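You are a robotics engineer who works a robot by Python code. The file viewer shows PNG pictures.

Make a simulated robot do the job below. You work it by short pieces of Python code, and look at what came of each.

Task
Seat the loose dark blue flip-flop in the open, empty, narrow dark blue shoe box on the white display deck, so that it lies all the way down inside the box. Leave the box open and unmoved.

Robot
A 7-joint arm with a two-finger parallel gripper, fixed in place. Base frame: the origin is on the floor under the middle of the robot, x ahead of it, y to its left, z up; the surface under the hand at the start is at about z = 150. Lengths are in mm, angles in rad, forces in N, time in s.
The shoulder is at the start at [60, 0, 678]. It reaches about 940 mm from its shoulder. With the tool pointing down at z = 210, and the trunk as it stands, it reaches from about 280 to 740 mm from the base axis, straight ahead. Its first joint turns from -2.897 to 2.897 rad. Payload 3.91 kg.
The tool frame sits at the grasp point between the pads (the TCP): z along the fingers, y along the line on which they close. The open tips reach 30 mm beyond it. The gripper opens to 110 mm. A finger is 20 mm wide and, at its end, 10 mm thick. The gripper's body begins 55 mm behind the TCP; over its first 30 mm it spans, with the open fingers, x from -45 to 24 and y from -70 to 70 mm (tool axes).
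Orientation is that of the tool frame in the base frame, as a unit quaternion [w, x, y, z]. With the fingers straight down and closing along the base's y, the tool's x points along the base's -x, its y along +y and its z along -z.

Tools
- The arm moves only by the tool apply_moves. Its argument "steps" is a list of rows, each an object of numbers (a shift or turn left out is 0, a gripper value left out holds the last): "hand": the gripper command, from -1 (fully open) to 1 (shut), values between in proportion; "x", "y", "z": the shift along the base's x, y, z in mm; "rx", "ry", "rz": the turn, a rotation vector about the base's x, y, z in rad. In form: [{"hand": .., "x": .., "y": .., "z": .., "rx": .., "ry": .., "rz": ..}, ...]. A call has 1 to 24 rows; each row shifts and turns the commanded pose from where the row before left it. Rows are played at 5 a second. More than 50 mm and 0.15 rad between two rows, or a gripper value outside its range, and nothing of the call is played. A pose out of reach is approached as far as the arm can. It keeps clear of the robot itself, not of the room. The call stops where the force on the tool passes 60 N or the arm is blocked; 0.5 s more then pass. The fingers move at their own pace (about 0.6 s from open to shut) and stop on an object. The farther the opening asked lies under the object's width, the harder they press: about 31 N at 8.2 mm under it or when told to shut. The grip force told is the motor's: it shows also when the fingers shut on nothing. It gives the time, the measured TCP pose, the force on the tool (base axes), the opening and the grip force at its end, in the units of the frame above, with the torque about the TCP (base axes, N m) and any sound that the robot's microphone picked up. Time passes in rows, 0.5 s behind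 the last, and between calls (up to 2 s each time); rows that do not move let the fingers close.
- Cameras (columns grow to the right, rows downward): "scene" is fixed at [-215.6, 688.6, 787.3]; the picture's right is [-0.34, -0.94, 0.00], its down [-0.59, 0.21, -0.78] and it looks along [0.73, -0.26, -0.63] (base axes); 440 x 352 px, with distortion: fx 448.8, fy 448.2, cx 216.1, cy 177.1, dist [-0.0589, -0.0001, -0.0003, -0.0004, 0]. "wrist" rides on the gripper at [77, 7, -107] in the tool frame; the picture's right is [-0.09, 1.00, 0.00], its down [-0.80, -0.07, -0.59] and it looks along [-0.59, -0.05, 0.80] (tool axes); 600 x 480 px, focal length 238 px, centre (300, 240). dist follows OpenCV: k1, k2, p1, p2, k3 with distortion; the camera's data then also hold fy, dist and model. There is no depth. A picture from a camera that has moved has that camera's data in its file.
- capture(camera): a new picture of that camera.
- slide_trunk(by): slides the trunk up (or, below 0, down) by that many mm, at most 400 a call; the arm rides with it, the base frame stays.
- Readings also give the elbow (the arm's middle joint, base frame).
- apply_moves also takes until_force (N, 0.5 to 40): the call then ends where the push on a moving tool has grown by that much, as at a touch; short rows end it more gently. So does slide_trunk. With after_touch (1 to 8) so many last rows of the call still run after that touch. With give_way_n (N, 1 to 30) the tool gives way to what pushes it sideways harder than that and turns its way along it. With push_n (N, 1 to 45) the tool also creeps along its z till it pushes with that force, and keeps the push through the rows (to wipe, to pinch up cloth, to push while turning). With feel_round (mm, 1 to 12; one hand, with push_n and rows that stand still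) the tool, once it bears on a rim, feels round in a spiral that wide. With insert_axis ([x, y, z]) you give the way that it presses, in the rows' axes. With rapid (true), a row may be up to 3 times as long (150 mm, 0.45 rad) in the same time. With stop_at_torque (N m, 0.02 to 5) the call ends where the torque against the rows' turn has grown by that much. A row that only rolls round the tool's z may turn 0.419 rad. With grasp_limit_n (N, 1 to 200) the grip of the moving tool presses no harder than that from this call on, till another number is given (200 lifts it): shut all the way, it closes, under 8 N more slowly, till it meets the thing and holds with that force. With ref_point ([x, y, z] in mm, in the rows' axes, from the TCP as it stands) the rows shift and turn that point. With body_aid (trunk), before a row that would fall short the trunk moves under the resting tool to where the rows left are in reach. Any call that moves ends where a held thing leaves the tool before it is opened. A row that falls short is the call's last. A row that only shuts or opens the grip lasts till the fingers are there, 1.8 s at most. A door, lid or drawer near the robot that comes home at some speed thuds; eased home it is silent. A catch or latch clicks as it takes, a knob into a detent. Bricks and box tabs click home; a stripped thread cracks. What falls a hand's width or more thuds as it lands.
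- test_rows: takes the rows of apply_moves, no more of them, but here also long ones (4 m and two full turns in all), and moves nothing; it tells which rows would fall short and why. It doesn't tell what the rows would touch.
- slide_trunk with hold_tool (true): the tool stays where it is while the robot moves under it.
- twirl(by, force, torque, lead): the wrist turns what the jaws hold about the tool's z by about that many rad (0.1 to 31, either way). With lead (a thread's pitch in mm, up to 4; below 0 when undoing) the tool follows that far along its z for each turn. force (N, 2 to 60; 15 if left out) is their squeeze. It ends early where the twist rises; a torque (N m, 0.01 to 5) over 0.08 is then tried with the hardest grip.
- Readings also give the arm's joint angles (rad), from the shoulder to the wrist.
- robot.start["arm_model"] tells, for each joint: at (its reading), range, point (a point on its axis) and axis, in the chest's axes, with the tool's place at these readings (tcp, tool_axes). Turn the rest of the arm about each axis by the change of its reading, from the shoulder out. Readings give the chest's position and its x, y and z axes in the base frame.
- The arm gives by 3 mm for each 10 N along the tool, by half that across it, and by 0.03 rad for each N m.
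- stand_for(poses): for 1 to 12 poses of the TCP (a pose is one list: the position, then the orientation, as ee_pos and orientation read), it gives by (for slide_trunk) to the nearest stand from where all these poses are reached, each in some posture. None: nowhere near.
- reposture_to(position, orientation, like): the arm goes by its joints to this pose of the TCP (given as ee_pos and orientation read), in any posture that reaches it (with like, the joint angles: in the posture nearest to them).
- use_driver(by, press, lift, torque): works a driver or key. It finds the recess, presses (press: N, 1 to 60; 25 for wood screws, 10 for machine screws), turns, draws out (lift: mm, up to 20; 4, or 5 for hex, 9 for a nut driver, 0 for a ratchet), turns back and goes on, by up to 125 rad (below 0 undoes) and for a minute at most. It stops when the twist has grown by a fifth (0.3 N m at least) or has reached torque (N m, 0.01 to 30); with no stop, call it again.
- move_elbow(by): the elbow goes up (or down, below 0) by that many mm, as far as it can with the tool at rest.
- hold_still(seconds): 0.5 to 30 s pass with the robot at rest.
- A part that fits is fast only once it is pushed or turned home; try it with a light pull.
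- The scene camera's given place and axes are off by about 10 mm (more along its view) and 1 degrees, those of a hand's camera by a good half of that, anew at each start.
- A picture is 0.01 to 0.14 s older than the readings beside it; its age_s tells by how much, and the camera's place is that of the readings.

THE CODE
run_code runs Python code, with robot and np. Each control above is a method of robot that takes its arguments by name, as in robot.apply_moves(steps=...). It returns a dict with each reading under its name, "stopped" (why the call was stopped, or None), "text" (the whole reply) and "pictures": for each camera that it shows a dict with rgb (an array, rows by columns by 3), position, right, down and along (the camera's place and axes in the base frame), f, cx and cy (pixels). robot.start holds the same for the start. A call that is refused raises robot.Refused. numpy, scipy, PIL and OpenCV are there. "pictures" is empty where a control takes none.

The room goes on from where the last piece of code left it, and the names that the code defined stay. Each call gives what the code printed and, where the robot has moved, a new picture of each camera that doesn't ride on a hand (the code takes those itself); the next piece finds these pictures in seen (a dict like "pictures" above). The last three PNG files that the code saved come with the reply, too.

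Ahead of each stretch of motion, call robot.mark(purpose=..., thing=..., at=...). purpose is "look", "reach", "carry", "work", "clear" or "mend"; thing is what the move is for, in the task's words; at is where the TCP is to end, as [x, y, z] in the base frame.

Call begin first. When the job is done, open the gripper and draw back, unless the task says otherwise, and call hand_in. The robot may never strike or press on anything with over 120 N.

Request:
begin()

```text
The code runs in /workdir/runs/start0.
time_s: 0.0
ee_pos: [99.4, 494.3, 381.4]
orientation: [0.0, 0.0, 1.0, -0.001]
wrist_force: [0.5, 0.3, -0.6]
moment: [0.04, 0.01, 0.02]
opening: 110.1
grip_force: 0.2
joint angles: [-1.368, 0.89, 0.159, 1.834, -0.291, 0.44, 1.735]
elbow: [118.8, 314.1, 887.4]
trunk travel left (down, up): [-123.0, 487.0]
chest position: [0.1, 0.6, 677.7]
chest axes: [[1.0, 0.0004, 0.0], [-0.0004, 1.0, -0.0003], [0.0, 0.0003, 1.0]]
at 0 s; pictures: scene
```

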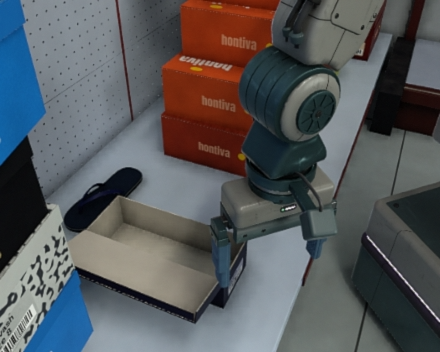

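```python
from PIL import Image
import cv2
print(robot.start.keys())
print(robot.start['arm_model'])
s=robot.capture(camera='scene'); w=robot.capture(camera='wrist')
print(s['text']); print(w['text'])
S0=s['pictures']['scene']; W0=w['pictures']['wrist']
for p in (S0,W0):
    print({k:v for k,v in p.items() if k!='rgb'})
Image.fromarray(S0['rgb']).resize((1320,1056),Image.LANCZOS).save('s0.png')
Image.fromarray(W0['rgb']).resize((1200,960),Image.LANCZOS).save('w0.png')
```

```text
dict_keys(['stopped', 'text', 'time_s', 'ee_pos', 'orientation', 'wrist_force', 'moment', 'opening', 'grip_force', 'joint angles', 'elbow', 'trunk travel left (down, up)', 'chest position', 'chest axes', 'pictures', 'arm_model'])
{'at': [-1.36921, 0.89064, 0.15848, 1.83382, -0.29199, 0.43947, 1.73468], 'range': [[-2.86234, 2.86234], [-1.46608, 2.05949], [-2.56563, 2.56563], [0.03491, 2.56563], [-2.86234, 2.86234], [-2.00713, 2.00713], [-3.00197, 3.00197]], 'point': [[60.0, -0.2, -159.9], [60.0, -0.2, 0.1], [77.8, 86.6, 71.8], [118.0, 313.4, 210.1], [115.6, 394.6, 124.2], [99.0, 494.6, -91.1], [99.0, 494.6, -161.1]], 'axis': [[0.0, 0.0003, -1.0], [-0.9797, 0.2002, 0.0001], [0.1557, 0.7616, 0.6291], [-0.9873, 0.1005, 0.1227], [-0.0696, 0.4202, -0.9047], [-0.9866, -0.1634, 0.0], [-0.0001, 0.0005, -1.0]], 'slides': [False, False, False, False, False, False, False], 'tcp': [99.0, 494.7, -296.1], 'tool_axes': [[-1.0, -0.0003, 0.0001], [-0.0003, 1.0, 0.0005], [-0.0001, 0.0005, -1.0]]}
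taken
taken
{'position': array([-215.6,  688.6,  787.3]), 'right': array([-0.3351, -0.9422,  0.    ]), 'down': array([-0.5905,  0.21  , -0.7792]), 'along': array([ 0.7342, -0.2611, -0.6268]), 'f': 448.8, 'cx': 216.1, 'cy': 177.1, 'fy': 448.2, 'dist': array([-0.0589, -0.0001, -0.0003, -0.0004,  0.    ]), 'model': 'radial', 'age_s': 0.112}
{'position': array([ 21.6, 501.2, 490.1]), 'right': array([ 8.660e-02,  9.963e-01, -1.000e-04]), 'down': array([ 0.801 , -0.0695,  0.5947]), 'along': array([ 0.5924, -0.0516, -0.804 ]), 'f': 238.2, 'cx': 300.0, 'cy': 240.0, 'age_s': 0.02}
at 0 s; pictures: s0.png, w0.png
```

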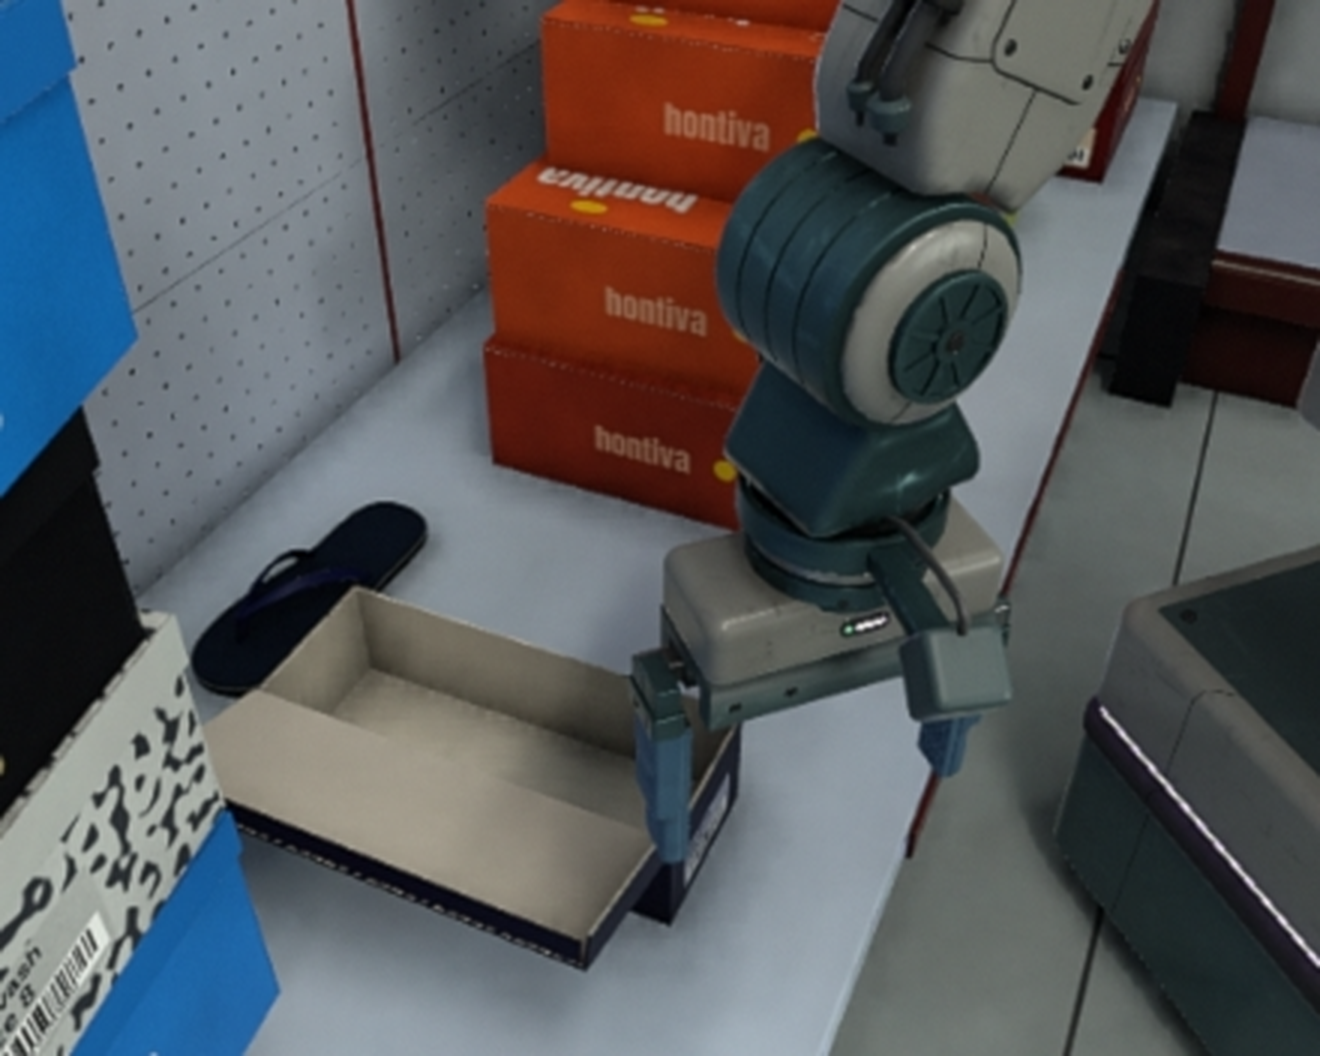

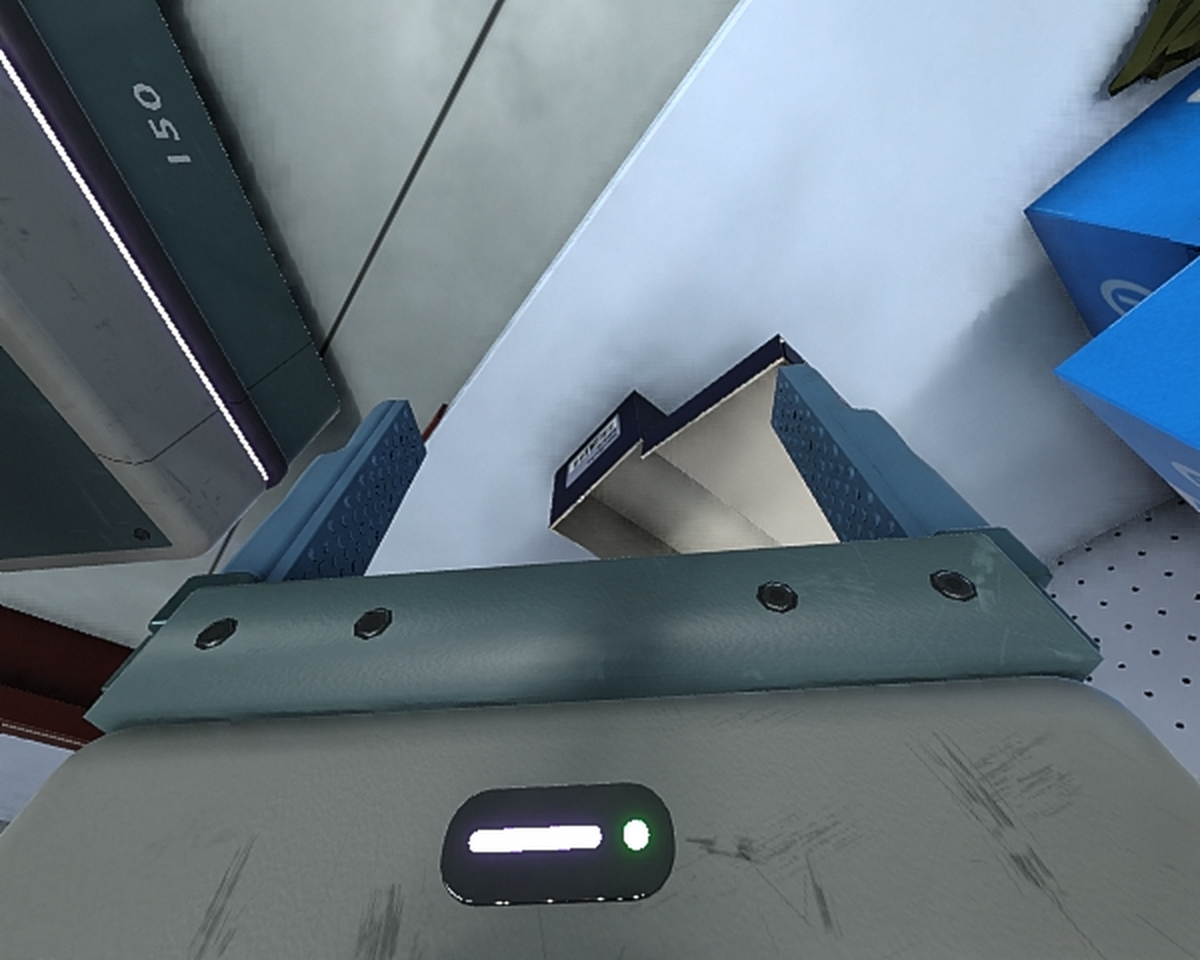

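```python
from scipy.spatial.transform import Rotation as Rot
from PIL import ImageDraw
def ray(c,u,v):
    if 'dist' in c:
        K=np.array([[c['f'],0,c['cx']],[0,c['fy'],c['cy']],[0,0,1]])
        x,y=cv2.undistortPoints(np.array([[[u,v]]],float),K,np.array(c['dist'],float))[0,0]
    else:
        x,y=(u-c['cx'])/c['f'],(v-c['cy'])/c['f']
    d=c['along']+x*c['right']+y*c['down']
    return np.array(c['position']),d/np.linalg.norm(d)
def onz(c,u,v,z):
    o,d=ray(c,u,v); return o+d*(z-o[2])/d[2]
def proj(c,P):
    q=np.atleast_2d(P)-c['position']
    x=q@c['right']/(q@c['along']); y=q@c['down']/(q@c['along'])
    if 'dist' in c:
        k1,k2,p1,p2,k3=c['dist']; r2=x*x+y*y; s=1+k1*r2+k2*r2*r2
        x,y=x*s+2*p1*x*y+p2*(r2+2*x*x), y*s+p1*(r2+2*y*y)+2*p2*x*y
    return np.c_[c['cx']+c['f']*x,c['cy']+c.get('fy',c['f'])*y]
def tri(obs):
    A=np.zeros((3,3));b=np.zeros(3);rs=[]
    for c,u,v in obs:
        o,d=ray(c,u,v);M=np.eye(3)-np.outer(d,d);A+=M;b+=M@o;rs.append((M,o))
    P=np.linalg.solve(A,b)
    return P,[np.linalg.norm(M@(P-o)) for M,o in rs]
def avg(cam,n=8):
    ps=[robot.capture(camera=cam)['pictures'][cam] for _ in range(n)]
    p=dict(ps[-1]);p['rgb']=np.mean([q['rgb'].astype(float) for q in ps],0);return p
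def zoom(c,box,k,name,gamma=1.0,pts=None,grid=10):
    im=np.clip(255*(np.asarray(c['rgb'],float)/255)**gamma,0,255).astype(np.uint8)
    x0,y0,x1,y1=box
    I=Image.fromarray(im[y0:y1,x0:x1]).resize(((x1-x0)*k,(y1-y0)*k),Image.BICUBIC)
    D=ImageDraw.Draw(I)
    for x in range((x0//grid+1)*grid,x1,grid):
        X=(x-x0+.5)*k;D.line([X,0,X,8],fill='yellow');D.text((X-8,9),str(x),fill='yellow')
    for y in range((y0//grid+1)*grid,y1,grid):
        Y=(y-y0+.5)*k;D.line([0,Y,8,Y],fill='yellow');D.text((10,Y-5),str(y),fill='yellow')
    if pts is not None:
        for u,v in pts:
            X=(u-x0+.5)*k;Y=(v-y0+.5)*k;D.ellipse([X-2,Y-2,X+2,Y+2],fill='red')
    I.save(name)
S0=avg('scene');W0=avg('wrist',4)
zoom(S0,(50,155,160,245),11,'a.png',0.5)
zoom(S0,(55,180,265,335),6,'b.png',0.7)
zoom(W0,(260,150,440,290),7,'c.png',0.7)
for n,uv in dict(heel=(134,169),toe=(68,228),boxbot=(223,307),boxbot2=(246,265),wall1=(132,121),wall2=(47,198),or1=(165,154),or2=(245,175),edge1=(277,350),edge2=(391,35)).items(): print(n,onz(S0,*uv,150).round(),onz(S0,*uv,165).round())
```

```text
heel [623. 593. 150.] [603. 595. 165.]
toe [477. 756. 150.] [461. 755. 165.]
boxbot [200. 528. 150.] [190. 532. 165.]
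boxbot2 [271. 458. 150.] [260. 463. 165.]
wall1 [834. 556. 150.] [809. 559. 165.]
wall2 [585. 791. 150.] [566. 789. 165.]
or1 [657. 510. 150.] [636. 514. 165.]
or2 [516. 358. 150.] [499. 366. 165.]
edge1 [ 98. 477. 150.] [ 91. 482. 165.]
edge2 [1126. -501.  150.] [1095. -473.  165.]
at 0 s; pictures: a.png, b.png, c.png
```

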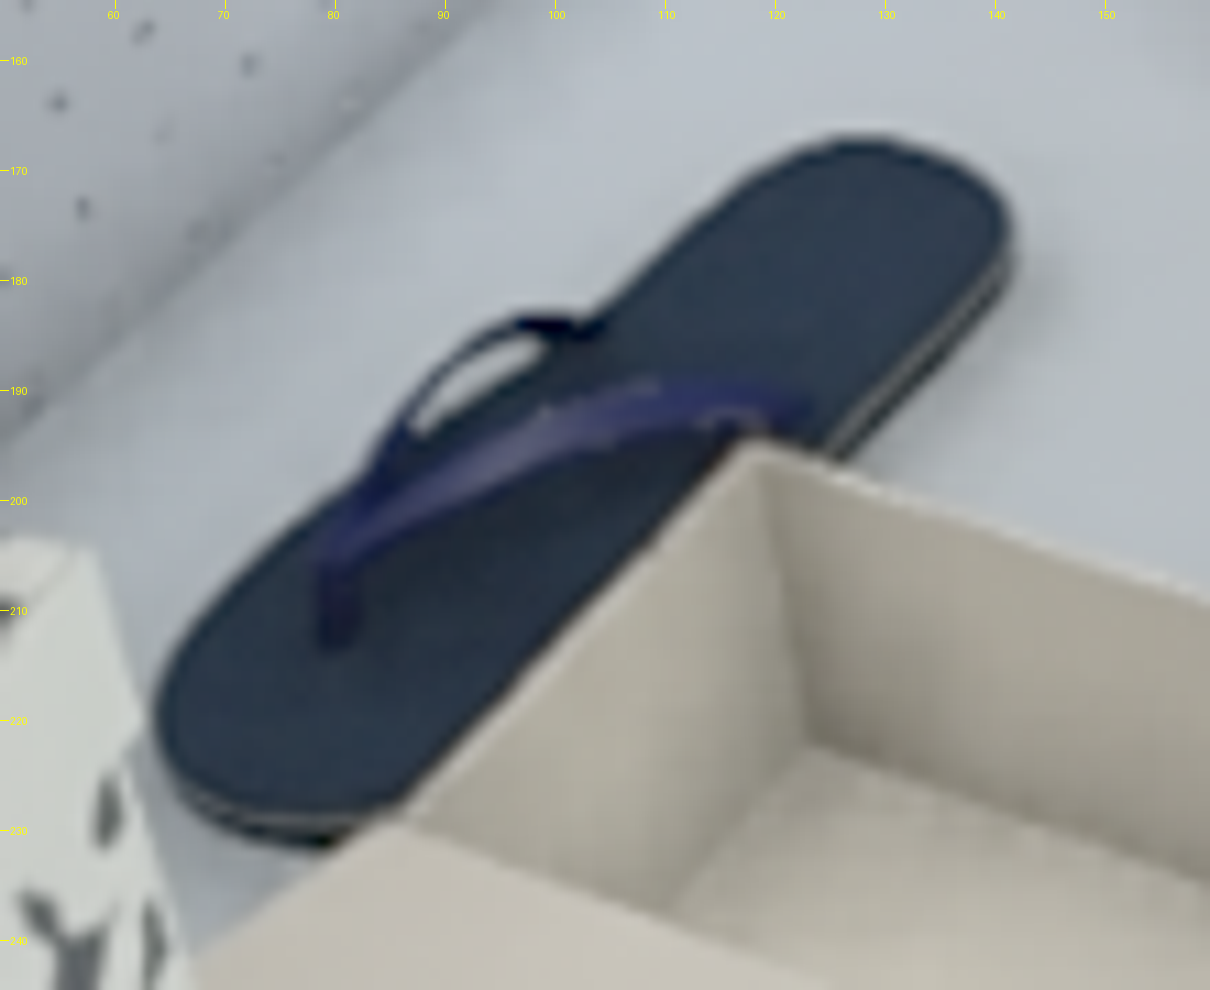

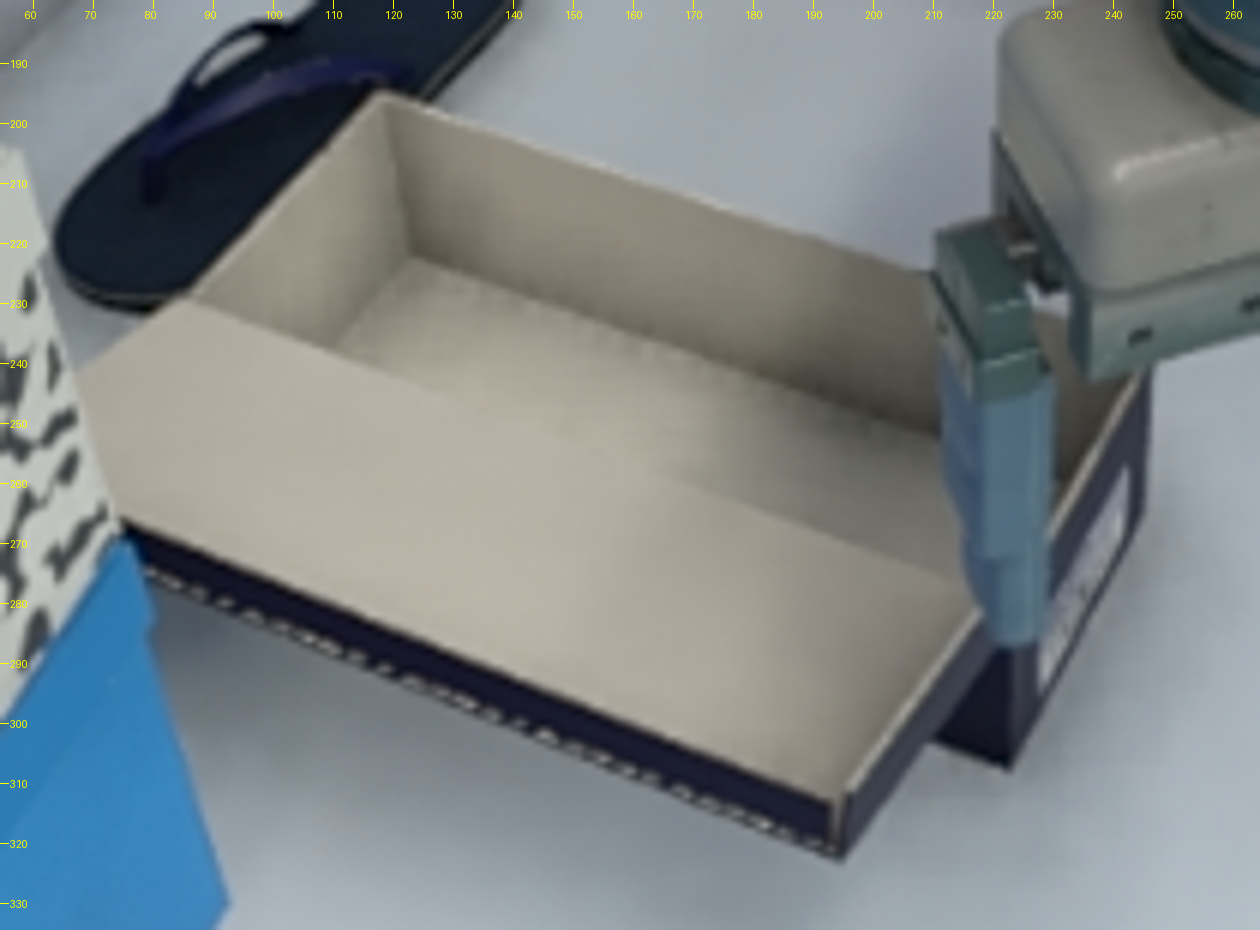

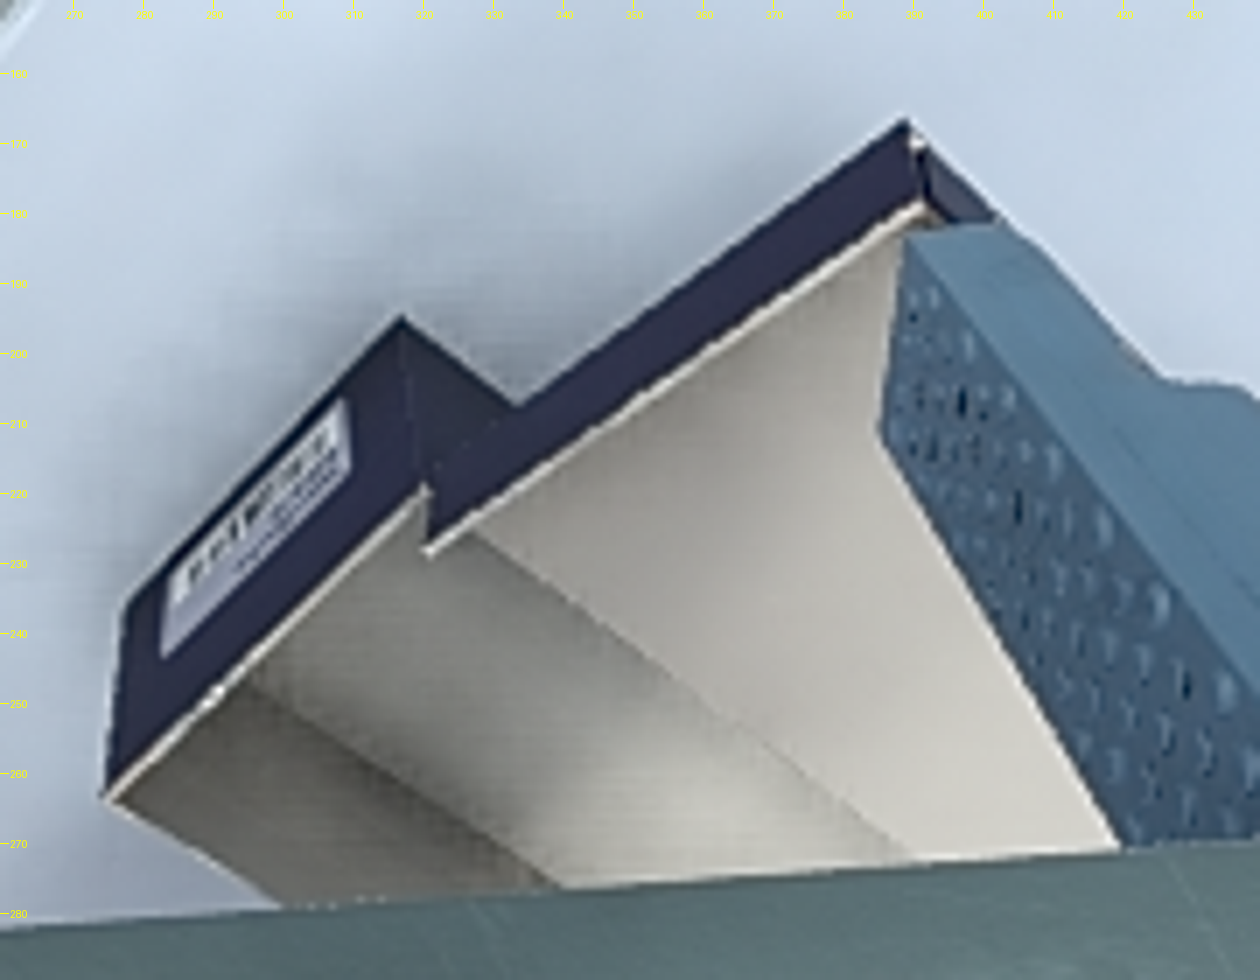

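```python
np.set_printoptions(precision=1,suppress=True)
print('botA',tri([(S0,222.5,307.7),(W0,316.7,194.6)]))
print('botB',tri([(S0,245.3,265.5),(W0,277,236.5)]))
print('lid corner',tri([(S0,194.5,322.8),(W0,388.7,166.4)]))
print('W botA',onz(W0,316.7,194.6,150),'botB',onz(W0,277,236.5,150))
for z in (200,210,215,220,230):
    print(z,'W topA',onz(W0,320,219,z),'topB',onz(W0,274,263,z),'S topC',onz(S0,118,194.3,z),'topD',onz(S0,85.5,228.5,z))
print('inner C',onz(S0,123,222,153))
for uv in [(128,166.7),(136,169),(141,174),(140,179),(124,195),(117,171),(105,182),(80,199),(70,209),(64,219),(68,226),(77,228.7),(86,228),(80.3,213),(103,184.5),(121,191.5)]:
    print(uv,onz(S0,*uv,164))
# finger tip check
print(proj(S0,np.array([[89.4,494.3+55,351.4],[89.4,494.3+65,351.4],[89.4,494.3-55,351.4],[109.4,494.3-55,351.4],[89.4,494.3-65,351.4]])))
print(proj(W0,np.array([[89.4,494.3+55,351.4],[109.4,494.3+55,351.4],[89.4,494.3-55,351.4],[109.4,494.3-55,351.4]])))
```

```text
botA (array([211.9, 518.2, 116.1]), [np.float64(8.72293526102734), np.float64(8.722935261027487)])
botB (array([338.8, 422.8,  50.2]), [np.float64(6.356806171707944), np.float64(6.356806171707891)])
lid corner (array([126.9, 594. , 232.7]), [np.float64(7.249912884431113), np.float64(7.249912884431145)])
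W botA [186.9 512.9 150. ] botB [261.1 439.8 150. ]
200 W topA [200.8 514.1 200. ] topB [278.2 436.3 200. ] S topC [486.3 647.  200. ] topD [410.6 720.4 200. ]
210 W topA [194.6 513.7 210. ] topB [269.3 438.5 210. ] S topC [474.3 647.7 210. ] topD [399.9 719.9 210. ]
215 W topA [191.5 513.5 215. ] topB [264.9 439.6 215. ] S topC [468.3 648.1 215. ] topD [394.6 719.6 215. ]
220 W topA [188.5 513.2 220. ] topB [260.5 440.8 220. ] S topC [462.4 648.4 220. ] topD [389.3 719.3 220. ]
230 W topA [182.3 512.8 230. ] topB [251.6 443.  230. ] S topC [450.4 649.1 230. ] topD [378.6 718.8 230. ]
inner C [454.2 649.  153. ]
(128, 166.7) [617.8 606.  164. ]
(136, 169) [603.1 590.5 164. ]
(141, 174) [581.3 583.6 164. ]
(140, 179) [564.5 589.5 164. ]
(124, 195) [522.8 632.8 164. ]
(117, 171) [610.3 632.6 164. ]
(105, 182) [579.9 664.3 164. ]
(80, 199) [541.  722.8 164. ]
(70, 209) [516.4 745.8 164. ]
(64, 219) [490.3 760.  164. ]
(68, 226) [467.4 754.3 164. ]
(77, 228.7) [453.9 738.2 164. ]
(86, 228) [450.  721.3 164. ]
(80.3, 213) [497.2 727.  164. ]
(103, 184.5) [572.8 669.8 164. ]
(121, 191.5) [536.2 636.8 164. ]
[[240.4 286.1]
 [232.6 288.4]
 [321.4 262.1]
 [313.6 250.8]
 [328.3 260. ]]
[[385.9 189.7]
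 [382.1 217.1]
 [214.2 203.3]
 [222.8 228.8]]
at 0 s; pictures: none, as the robot has not moved
```

```python
def q2R(q): return Rot.from_quat([q[1],q[2],q[3],q[0]])
def R2q(R): x,y,z,w=R.as_quat(); return [float(w),float(x),float(y),float(z)]
def toolR(az,tilt,pitch=0):
    az,t=np.radians([az,tilt])
    y=np.array([np.cos(t)*np.cos(az),np.cos(t)*np.sin(az),np.sin(t)]);z=np.array([np.sin(t)*np.cos(az),np.sin(t)*np.sin(az),-np.cos(t)])
    return Rot.from_matrix(np.c_[np.cross(y,z),y,z])*Rot.from_rotvec([0,np.radians(pitch),0])
for tilt in (0,15,20,25,30,35,40):
    R=toolR(65,tilt); p=np.array([535,685,190])-22*R.as_matrix()[:,2]
    r=robot.stand_for(poses=[list(map(float,p))+R2q(R)])
    print(tilt,r['text'])
for p in ([560,610,183],[530,640,183],[500,600,183]):
    print(p,robot.stand_for(poses=[p+R2q(toolR(45,0))])['text'])
print(robot.stand_for(poses=[[320,585,212]+R2q(toolR(155,30))])['text'])
```

```text
0 by: None
15 by: None
20 by: None
25 by: None
30 by: None
35 by: None
40 by: None
[560, 610, 183] by: None
[530, 640, 183] by: None
[500, 600, 183] by: None
by: -100.0
at 0 s; pictures: scene
```

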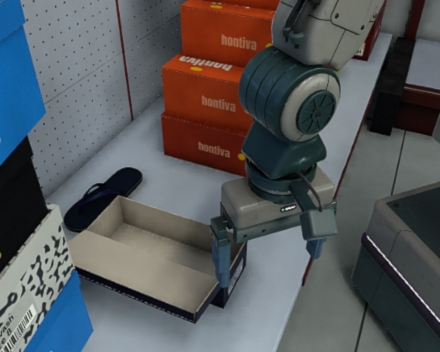

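```python
from scipy.optimize import least_squares
AM=robot.start['arm_model']
q0=np.array(AM['at']);PT=np.array(AM['point']);AX=np.array(AM['axis']);RG=np.array(AM['range'])
def fk(q,chest):
    R=np.eye(3);t=np.zeros(3);pts=[]
    for i in range(7):
        pts.append(R@PT[i]+t+chest)
        Ri=Rot.from_rotvec(AX[i]/np.linalg.norm(AX[i])*(q[i]-q0[i])).as_matrix()
        t=t+R@(PT[i]-Ri@PT[i]);R=R@Ri
    return R@np.array(AM['tcp'])+t+chest,Rot.from_matrix(R@np.array(AM['tool_axes']).T),np.array(pts)
def ik(p,R,cz,qi=q0):
    ch=np.array([0,0,cz])
    def f(q):
        a,b,_=fk(q,ch);return np.r_[a-p,300*(b*R.inv()).as_rotvec(),0.05*(q-qi)]
    s=least_squares(f,np.clip(qi,RG[:,0]+1e-3,RG[:,1]-1e-3),bounds=(RG[:,0],RG[:,1]));return s.x,np.linalg.norm(s.fun[:6])
np.set_printoptions(precision=2,suppress=True)
for tilt in (20,25,30,35,40,45,50):
    R=toolR(65,tilt); p=np.array([535,685,190])-22*R.as_matrix()[:,2]
    print(tilt,ik(p,R,555),np.linalg.norm(p-205*R.as_matrix()[:,2]-[60,0,555]))
for d in range(640,740,10):
    p=[60+d*np.cos(.9),d*np.sin(.9),185.]
    print(d,robot.stand_for(poses=[p+R2q(toolR(45,0))])['text'],np.hypot(d,555-390))
zoom(S0,(200,190,345,320),8,'a.png',0.7)
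zoom(W0,(0,0,600,480),2,'b.png',0.8,grid=50)
zoom(S0,(0,0,440,352),3,'c.png',0.7,grid=20)
```

```text
20 (array([-0.95,  1.68, -0.05,  0.21,  0.13,  0.86,  1.34]), np.float64(33.39692230162994)) 772.2158664824293
25 (array([-0.94,  1.69,  0.01,  0.21,  0.1 ,  0.79,  1.32]), np.float64(19.763476565836488)) 756.1661391135034
30 (array([-0.93,  1.7 ,  0.07,  0.21,  0.07,  0.71,  1.3 ]), np.float64(6.841087932648842)) 741.3499760041987
35 (array([-0.86,  1.61,  0.31,  0.46, -0.21,  0.49,  1.35]), np.float64(0.00010669922539284933)) 727.958704340122
40 (array([-0.82,  1.55,  0.35,  0.65, -0.28,  0.3 ,  1.39]), np.float64(5.293847225434556e-05)) 716.1768220347863
45 (array([-0.79,  1.53,  0.38,  0.76, -0.38,  0.14,  1.45]), np.float64(4.1645773698829354e-05)) 706.1765885045306
50 (array([-0.77,  1.52,  0.37,  0.83, -0.49, -0.01,  1.56]), np.float64(3.840250079383453e-05)) 698.1121175223986
640 by: -100.0 660.9273787641121
650 by: -100.0 670.6153890271233
660 by: -100.0 680.312428226914
670 by: -100.0 690.0181157042183
680 by: None 699.7320915893454
690 by: None 709.454015423128
700 by: None 719.1835648845155
710 by: None 728.9204346154661
720 by: None 738.6643351347078
730 by: None 748.4149918327398
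at 0 s; pictures: scene, a.png, b.png, c.png
```

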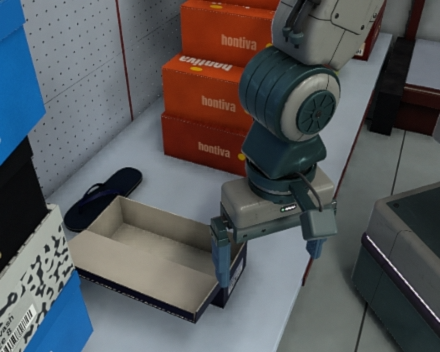

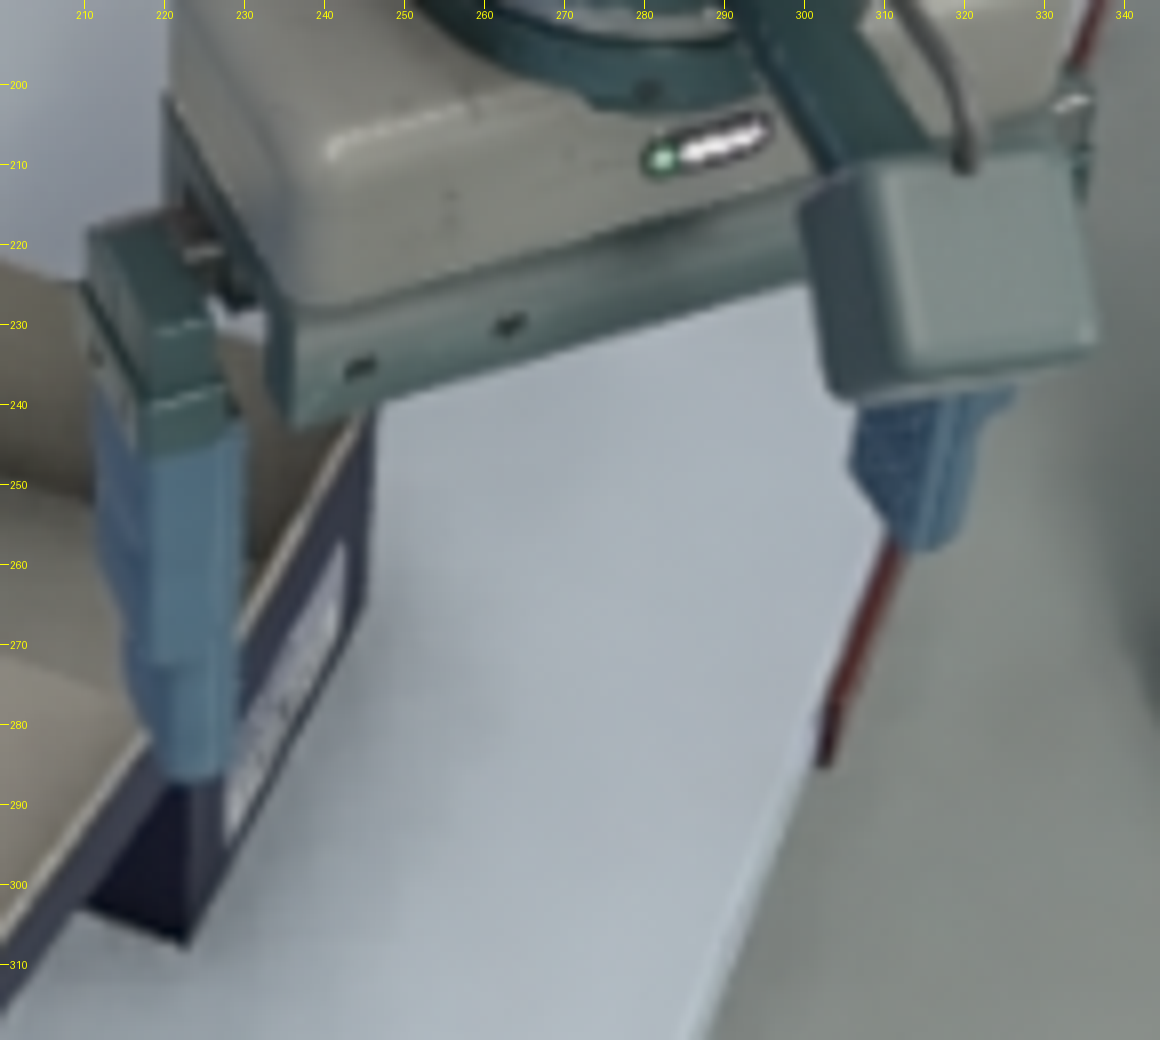

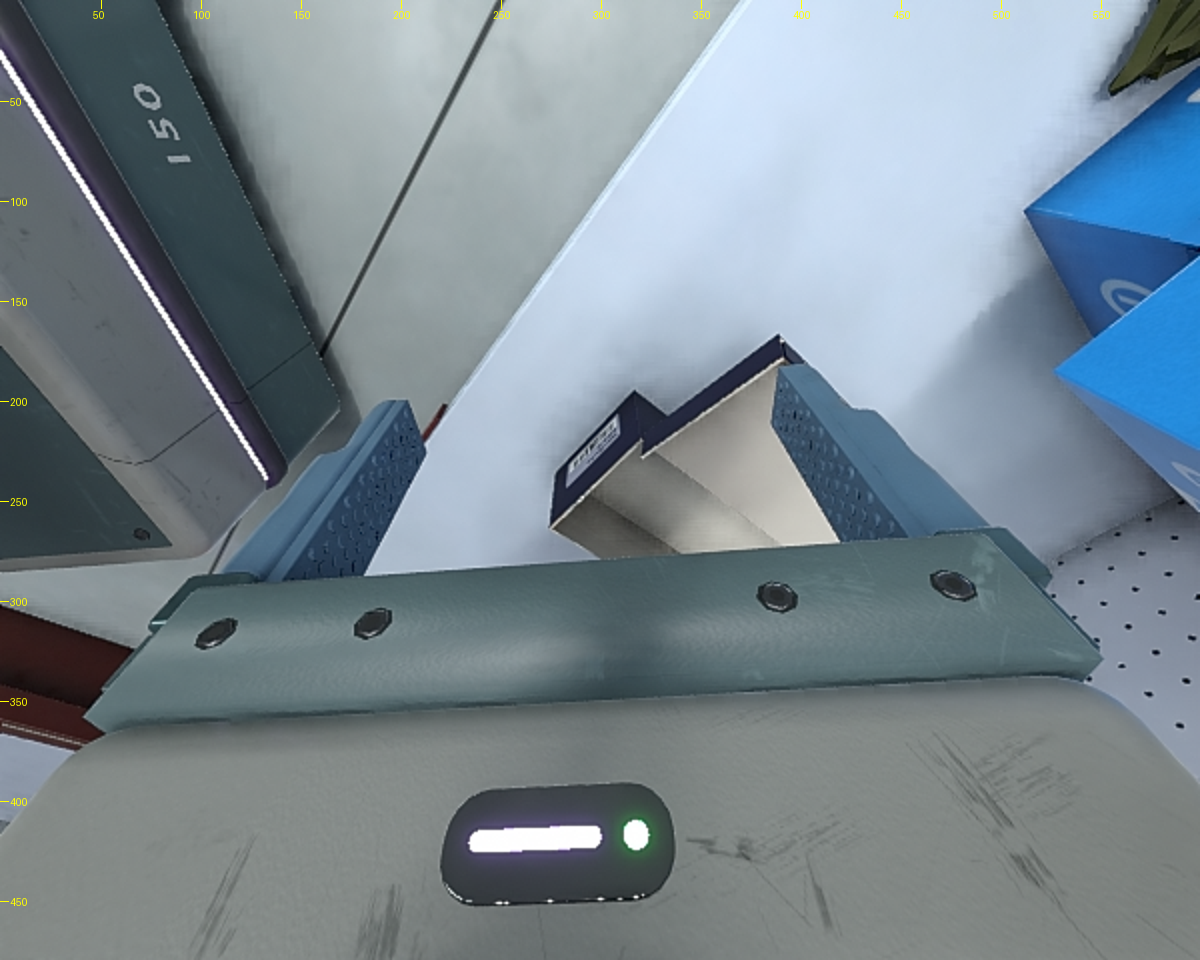

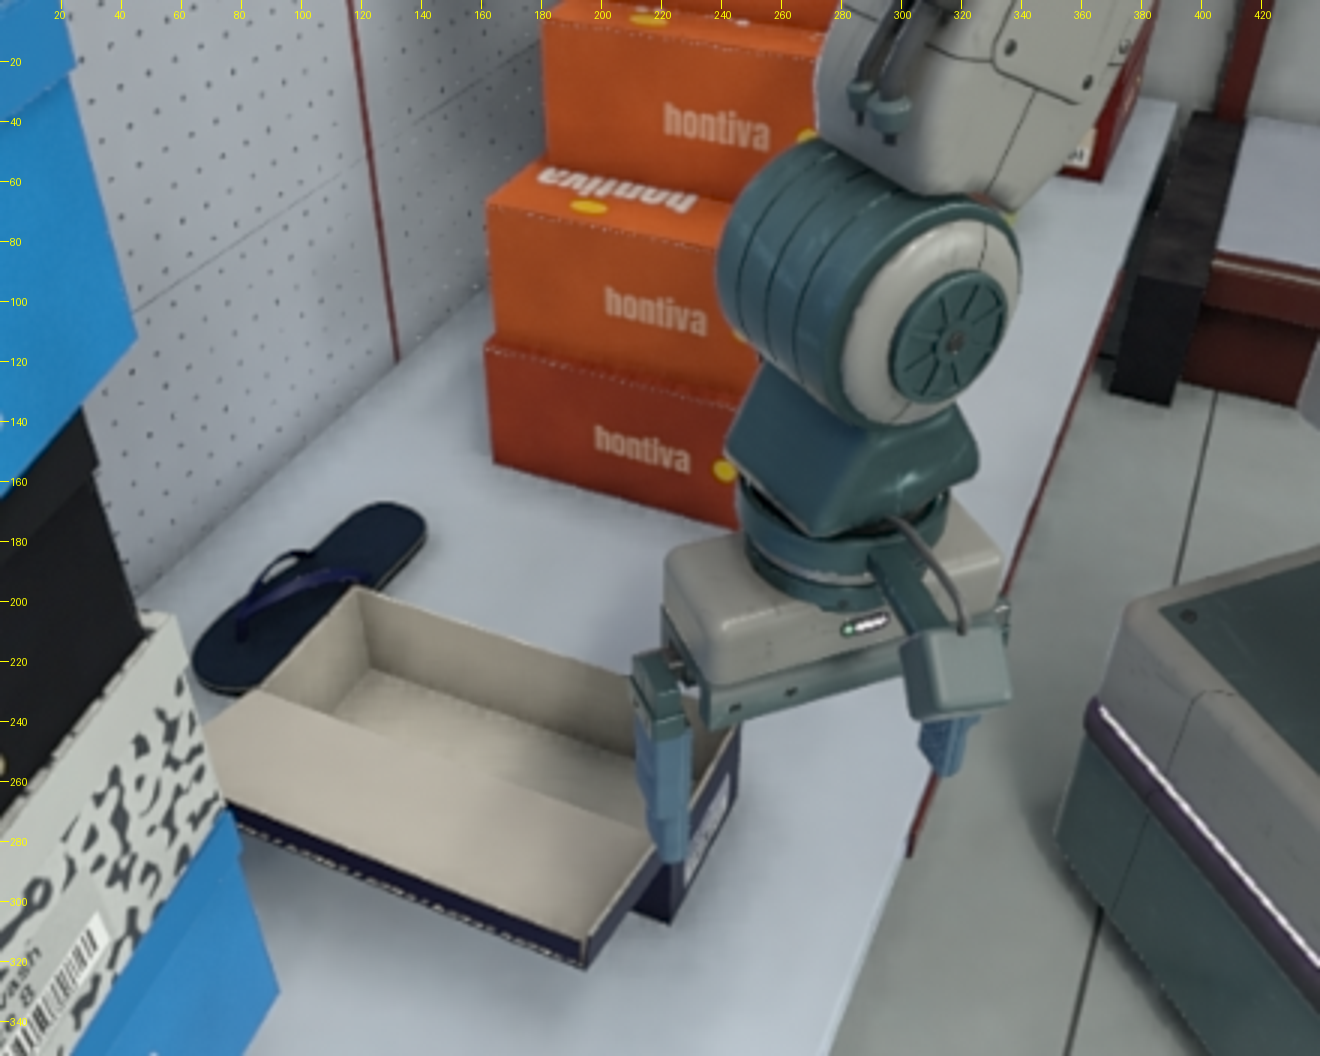

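```python
cmd={'p':np.array(robot.start['ee_pos'],float),'R':q2R(robot.start['orientation']),'h':-1.0}
def mkrows(ps,Rs,hs):
    rows=[];p,R=cmd['p'],cmd['R']
    for a,b,h in zip(ps,Rs,hs):
        d=a-p;r=(b*R.inv()).as_rotvec()
        rows.append(dict(hand=float(h),x=float(d[0]),y=float(d[1]),z=float(d[2]),rx=float(r[0]),ry=float(r[1]),rz=float(r[2])));p,R=a,b
    return rows
def line(p,R=None,h=None,step=35,rstep=0.1,n=None):
    p=np.array(p,float);R=cmd['R'] if R is None else R;h=cmd['h'] if h is None else h
    rv=(R*cmd['R'].inv()).as_rotvec()
    n=n or max(2,int(np.ceil(1.3*max(np.linalg.norm(p-cmd['p'])/step,np.linalg.norm(rv)/rstep))))
    t=np.arange(1,n+1)/n;s=0.5*t+0.5*(3*t*t-2*t**3)
    return mkrows([cmd['p']+(p-cmd['p'])*k for k in s],[Rot.from_rotvec(rv*k)*cmd['R'] for k in s],[cmd['h']+(h-cmd['h'])*k for k in s])
def run(rows,**kw):
    global last
    last=r=robot.apply_moves(steps=rows,**kw);print(r['text'])
    cmd.update(p=np.array(r['ee_pos'],float),R=q2R(r['orientation']),h=rows[-1]['hand']);return r
views=[dict(S=S0,W=W0,r=robot.start)]
def snap():
    v=dict(S=avg('scene',6),W=avg('wrist',4),r=last);views.append(v);return v['S'],v['W']
rows=line([320,580,400],toolR(78,12))
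print(robot.test_rows(steps=rows)['text'])
robot.mark(purpose='reach',thing='dark blue flip-flop',at=[515,660,210])
run(rows)
S1,W1=snap()
zoom(W1,(0,0,600,480),2,'b.png',0.8,grid=50)
zoom(S1,(0,0,440,352),3,'c.png',0.7,grid=20)
```

```text
every row is in reach
time_s: 2.3
ee_pos: [318.4, 578.4, 400.1]
orientation: [0.011, 0.104, 0.989, 0.102]
wrist_force: [0.9, 0.2, 0.2]
moment: [0.02, 0.03, -0.04]
opening: 110.1
grip_force: 0.0
joint angles: [-1.016, 1.018, 0.188, 1.45, -0.229, 0.49, 1.499]
elbow: [236.2, 293.8, 846.8]
joints allow a turn about the tool's z of: [2.443, -5.061]
trunk travel left (down, up): [-123.0, 487.0]
chest position: [0.1, 0.6, 677.7]
chest axes: [[1.0, 0.0, -0.0001], [0.0, 1.0, -0.0003], [0.0001, 0.0003, 1.0]]
at 2 s; pictures: scene, b.png, c.png
```

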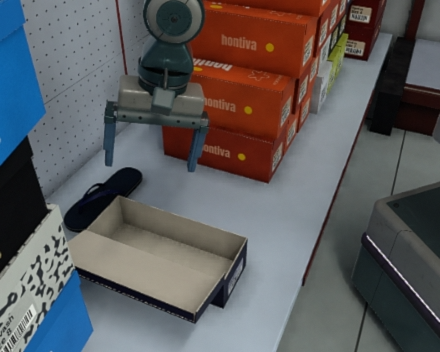

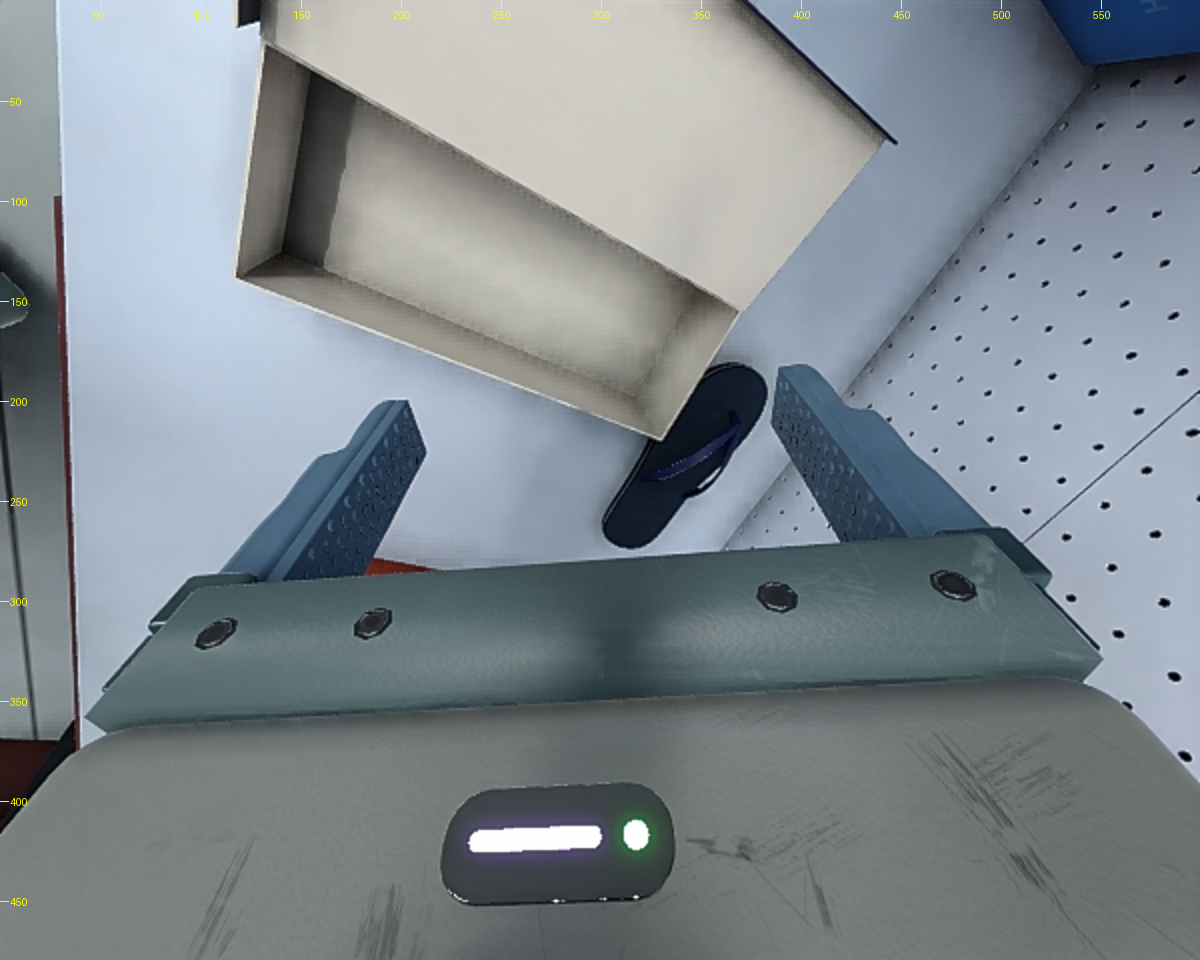

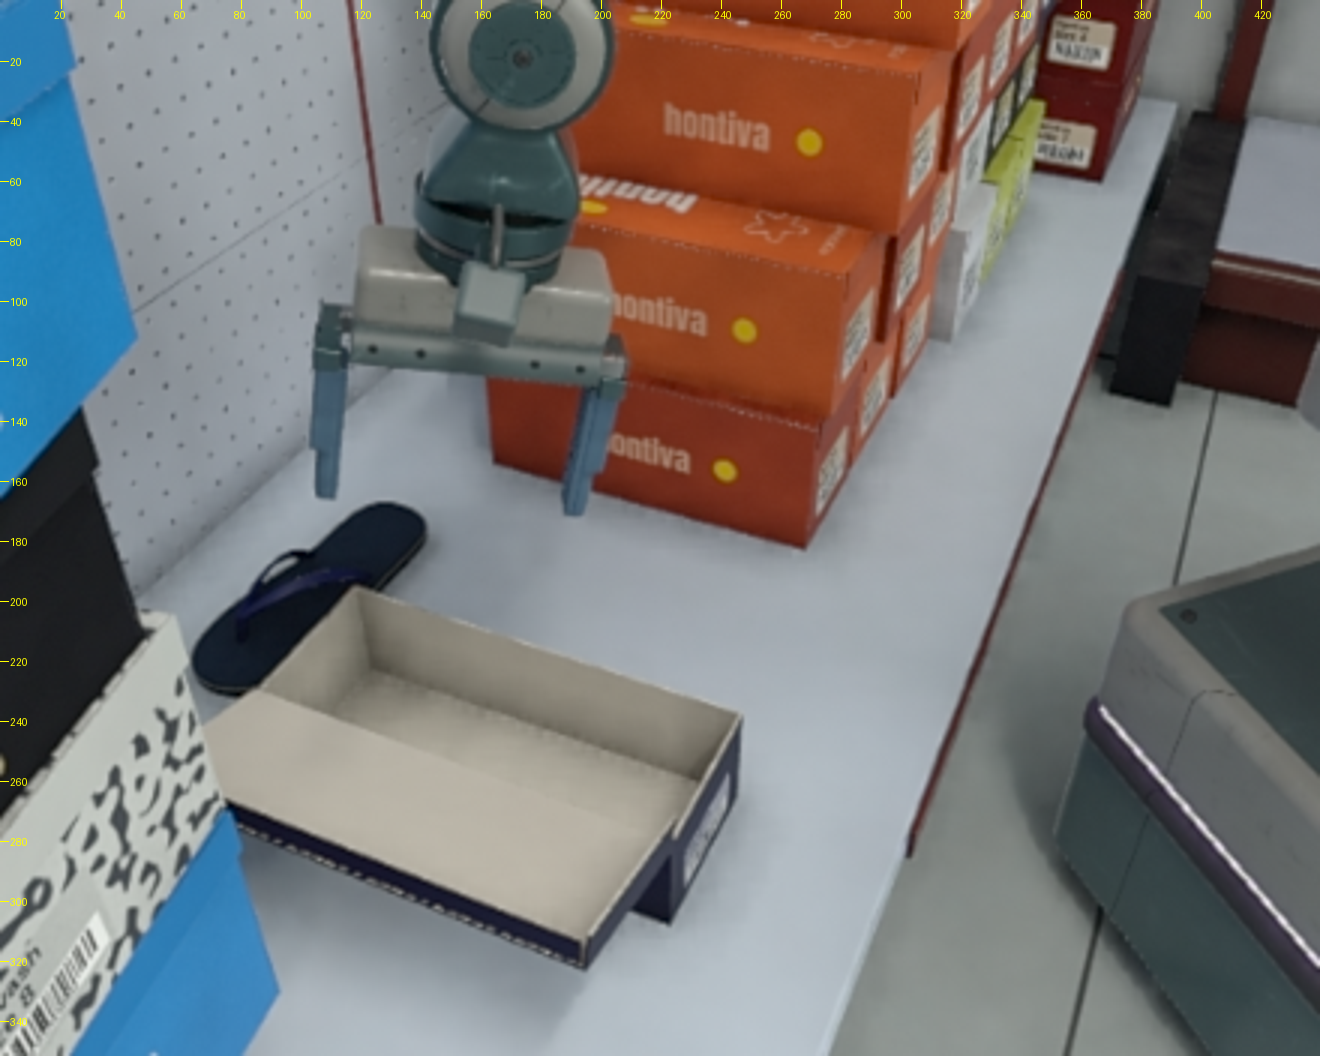

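```python
zoom(W1,(290,130,410,285),7,'a.png',0.55)
zoom(W1,(105,0,225,150),7,'b.png',0.9)
zoom(S1,(180,225,260,330),10,'c.png',0.7)
```

```text
at 2 s; pictures: a.png, b.png, c.png
```

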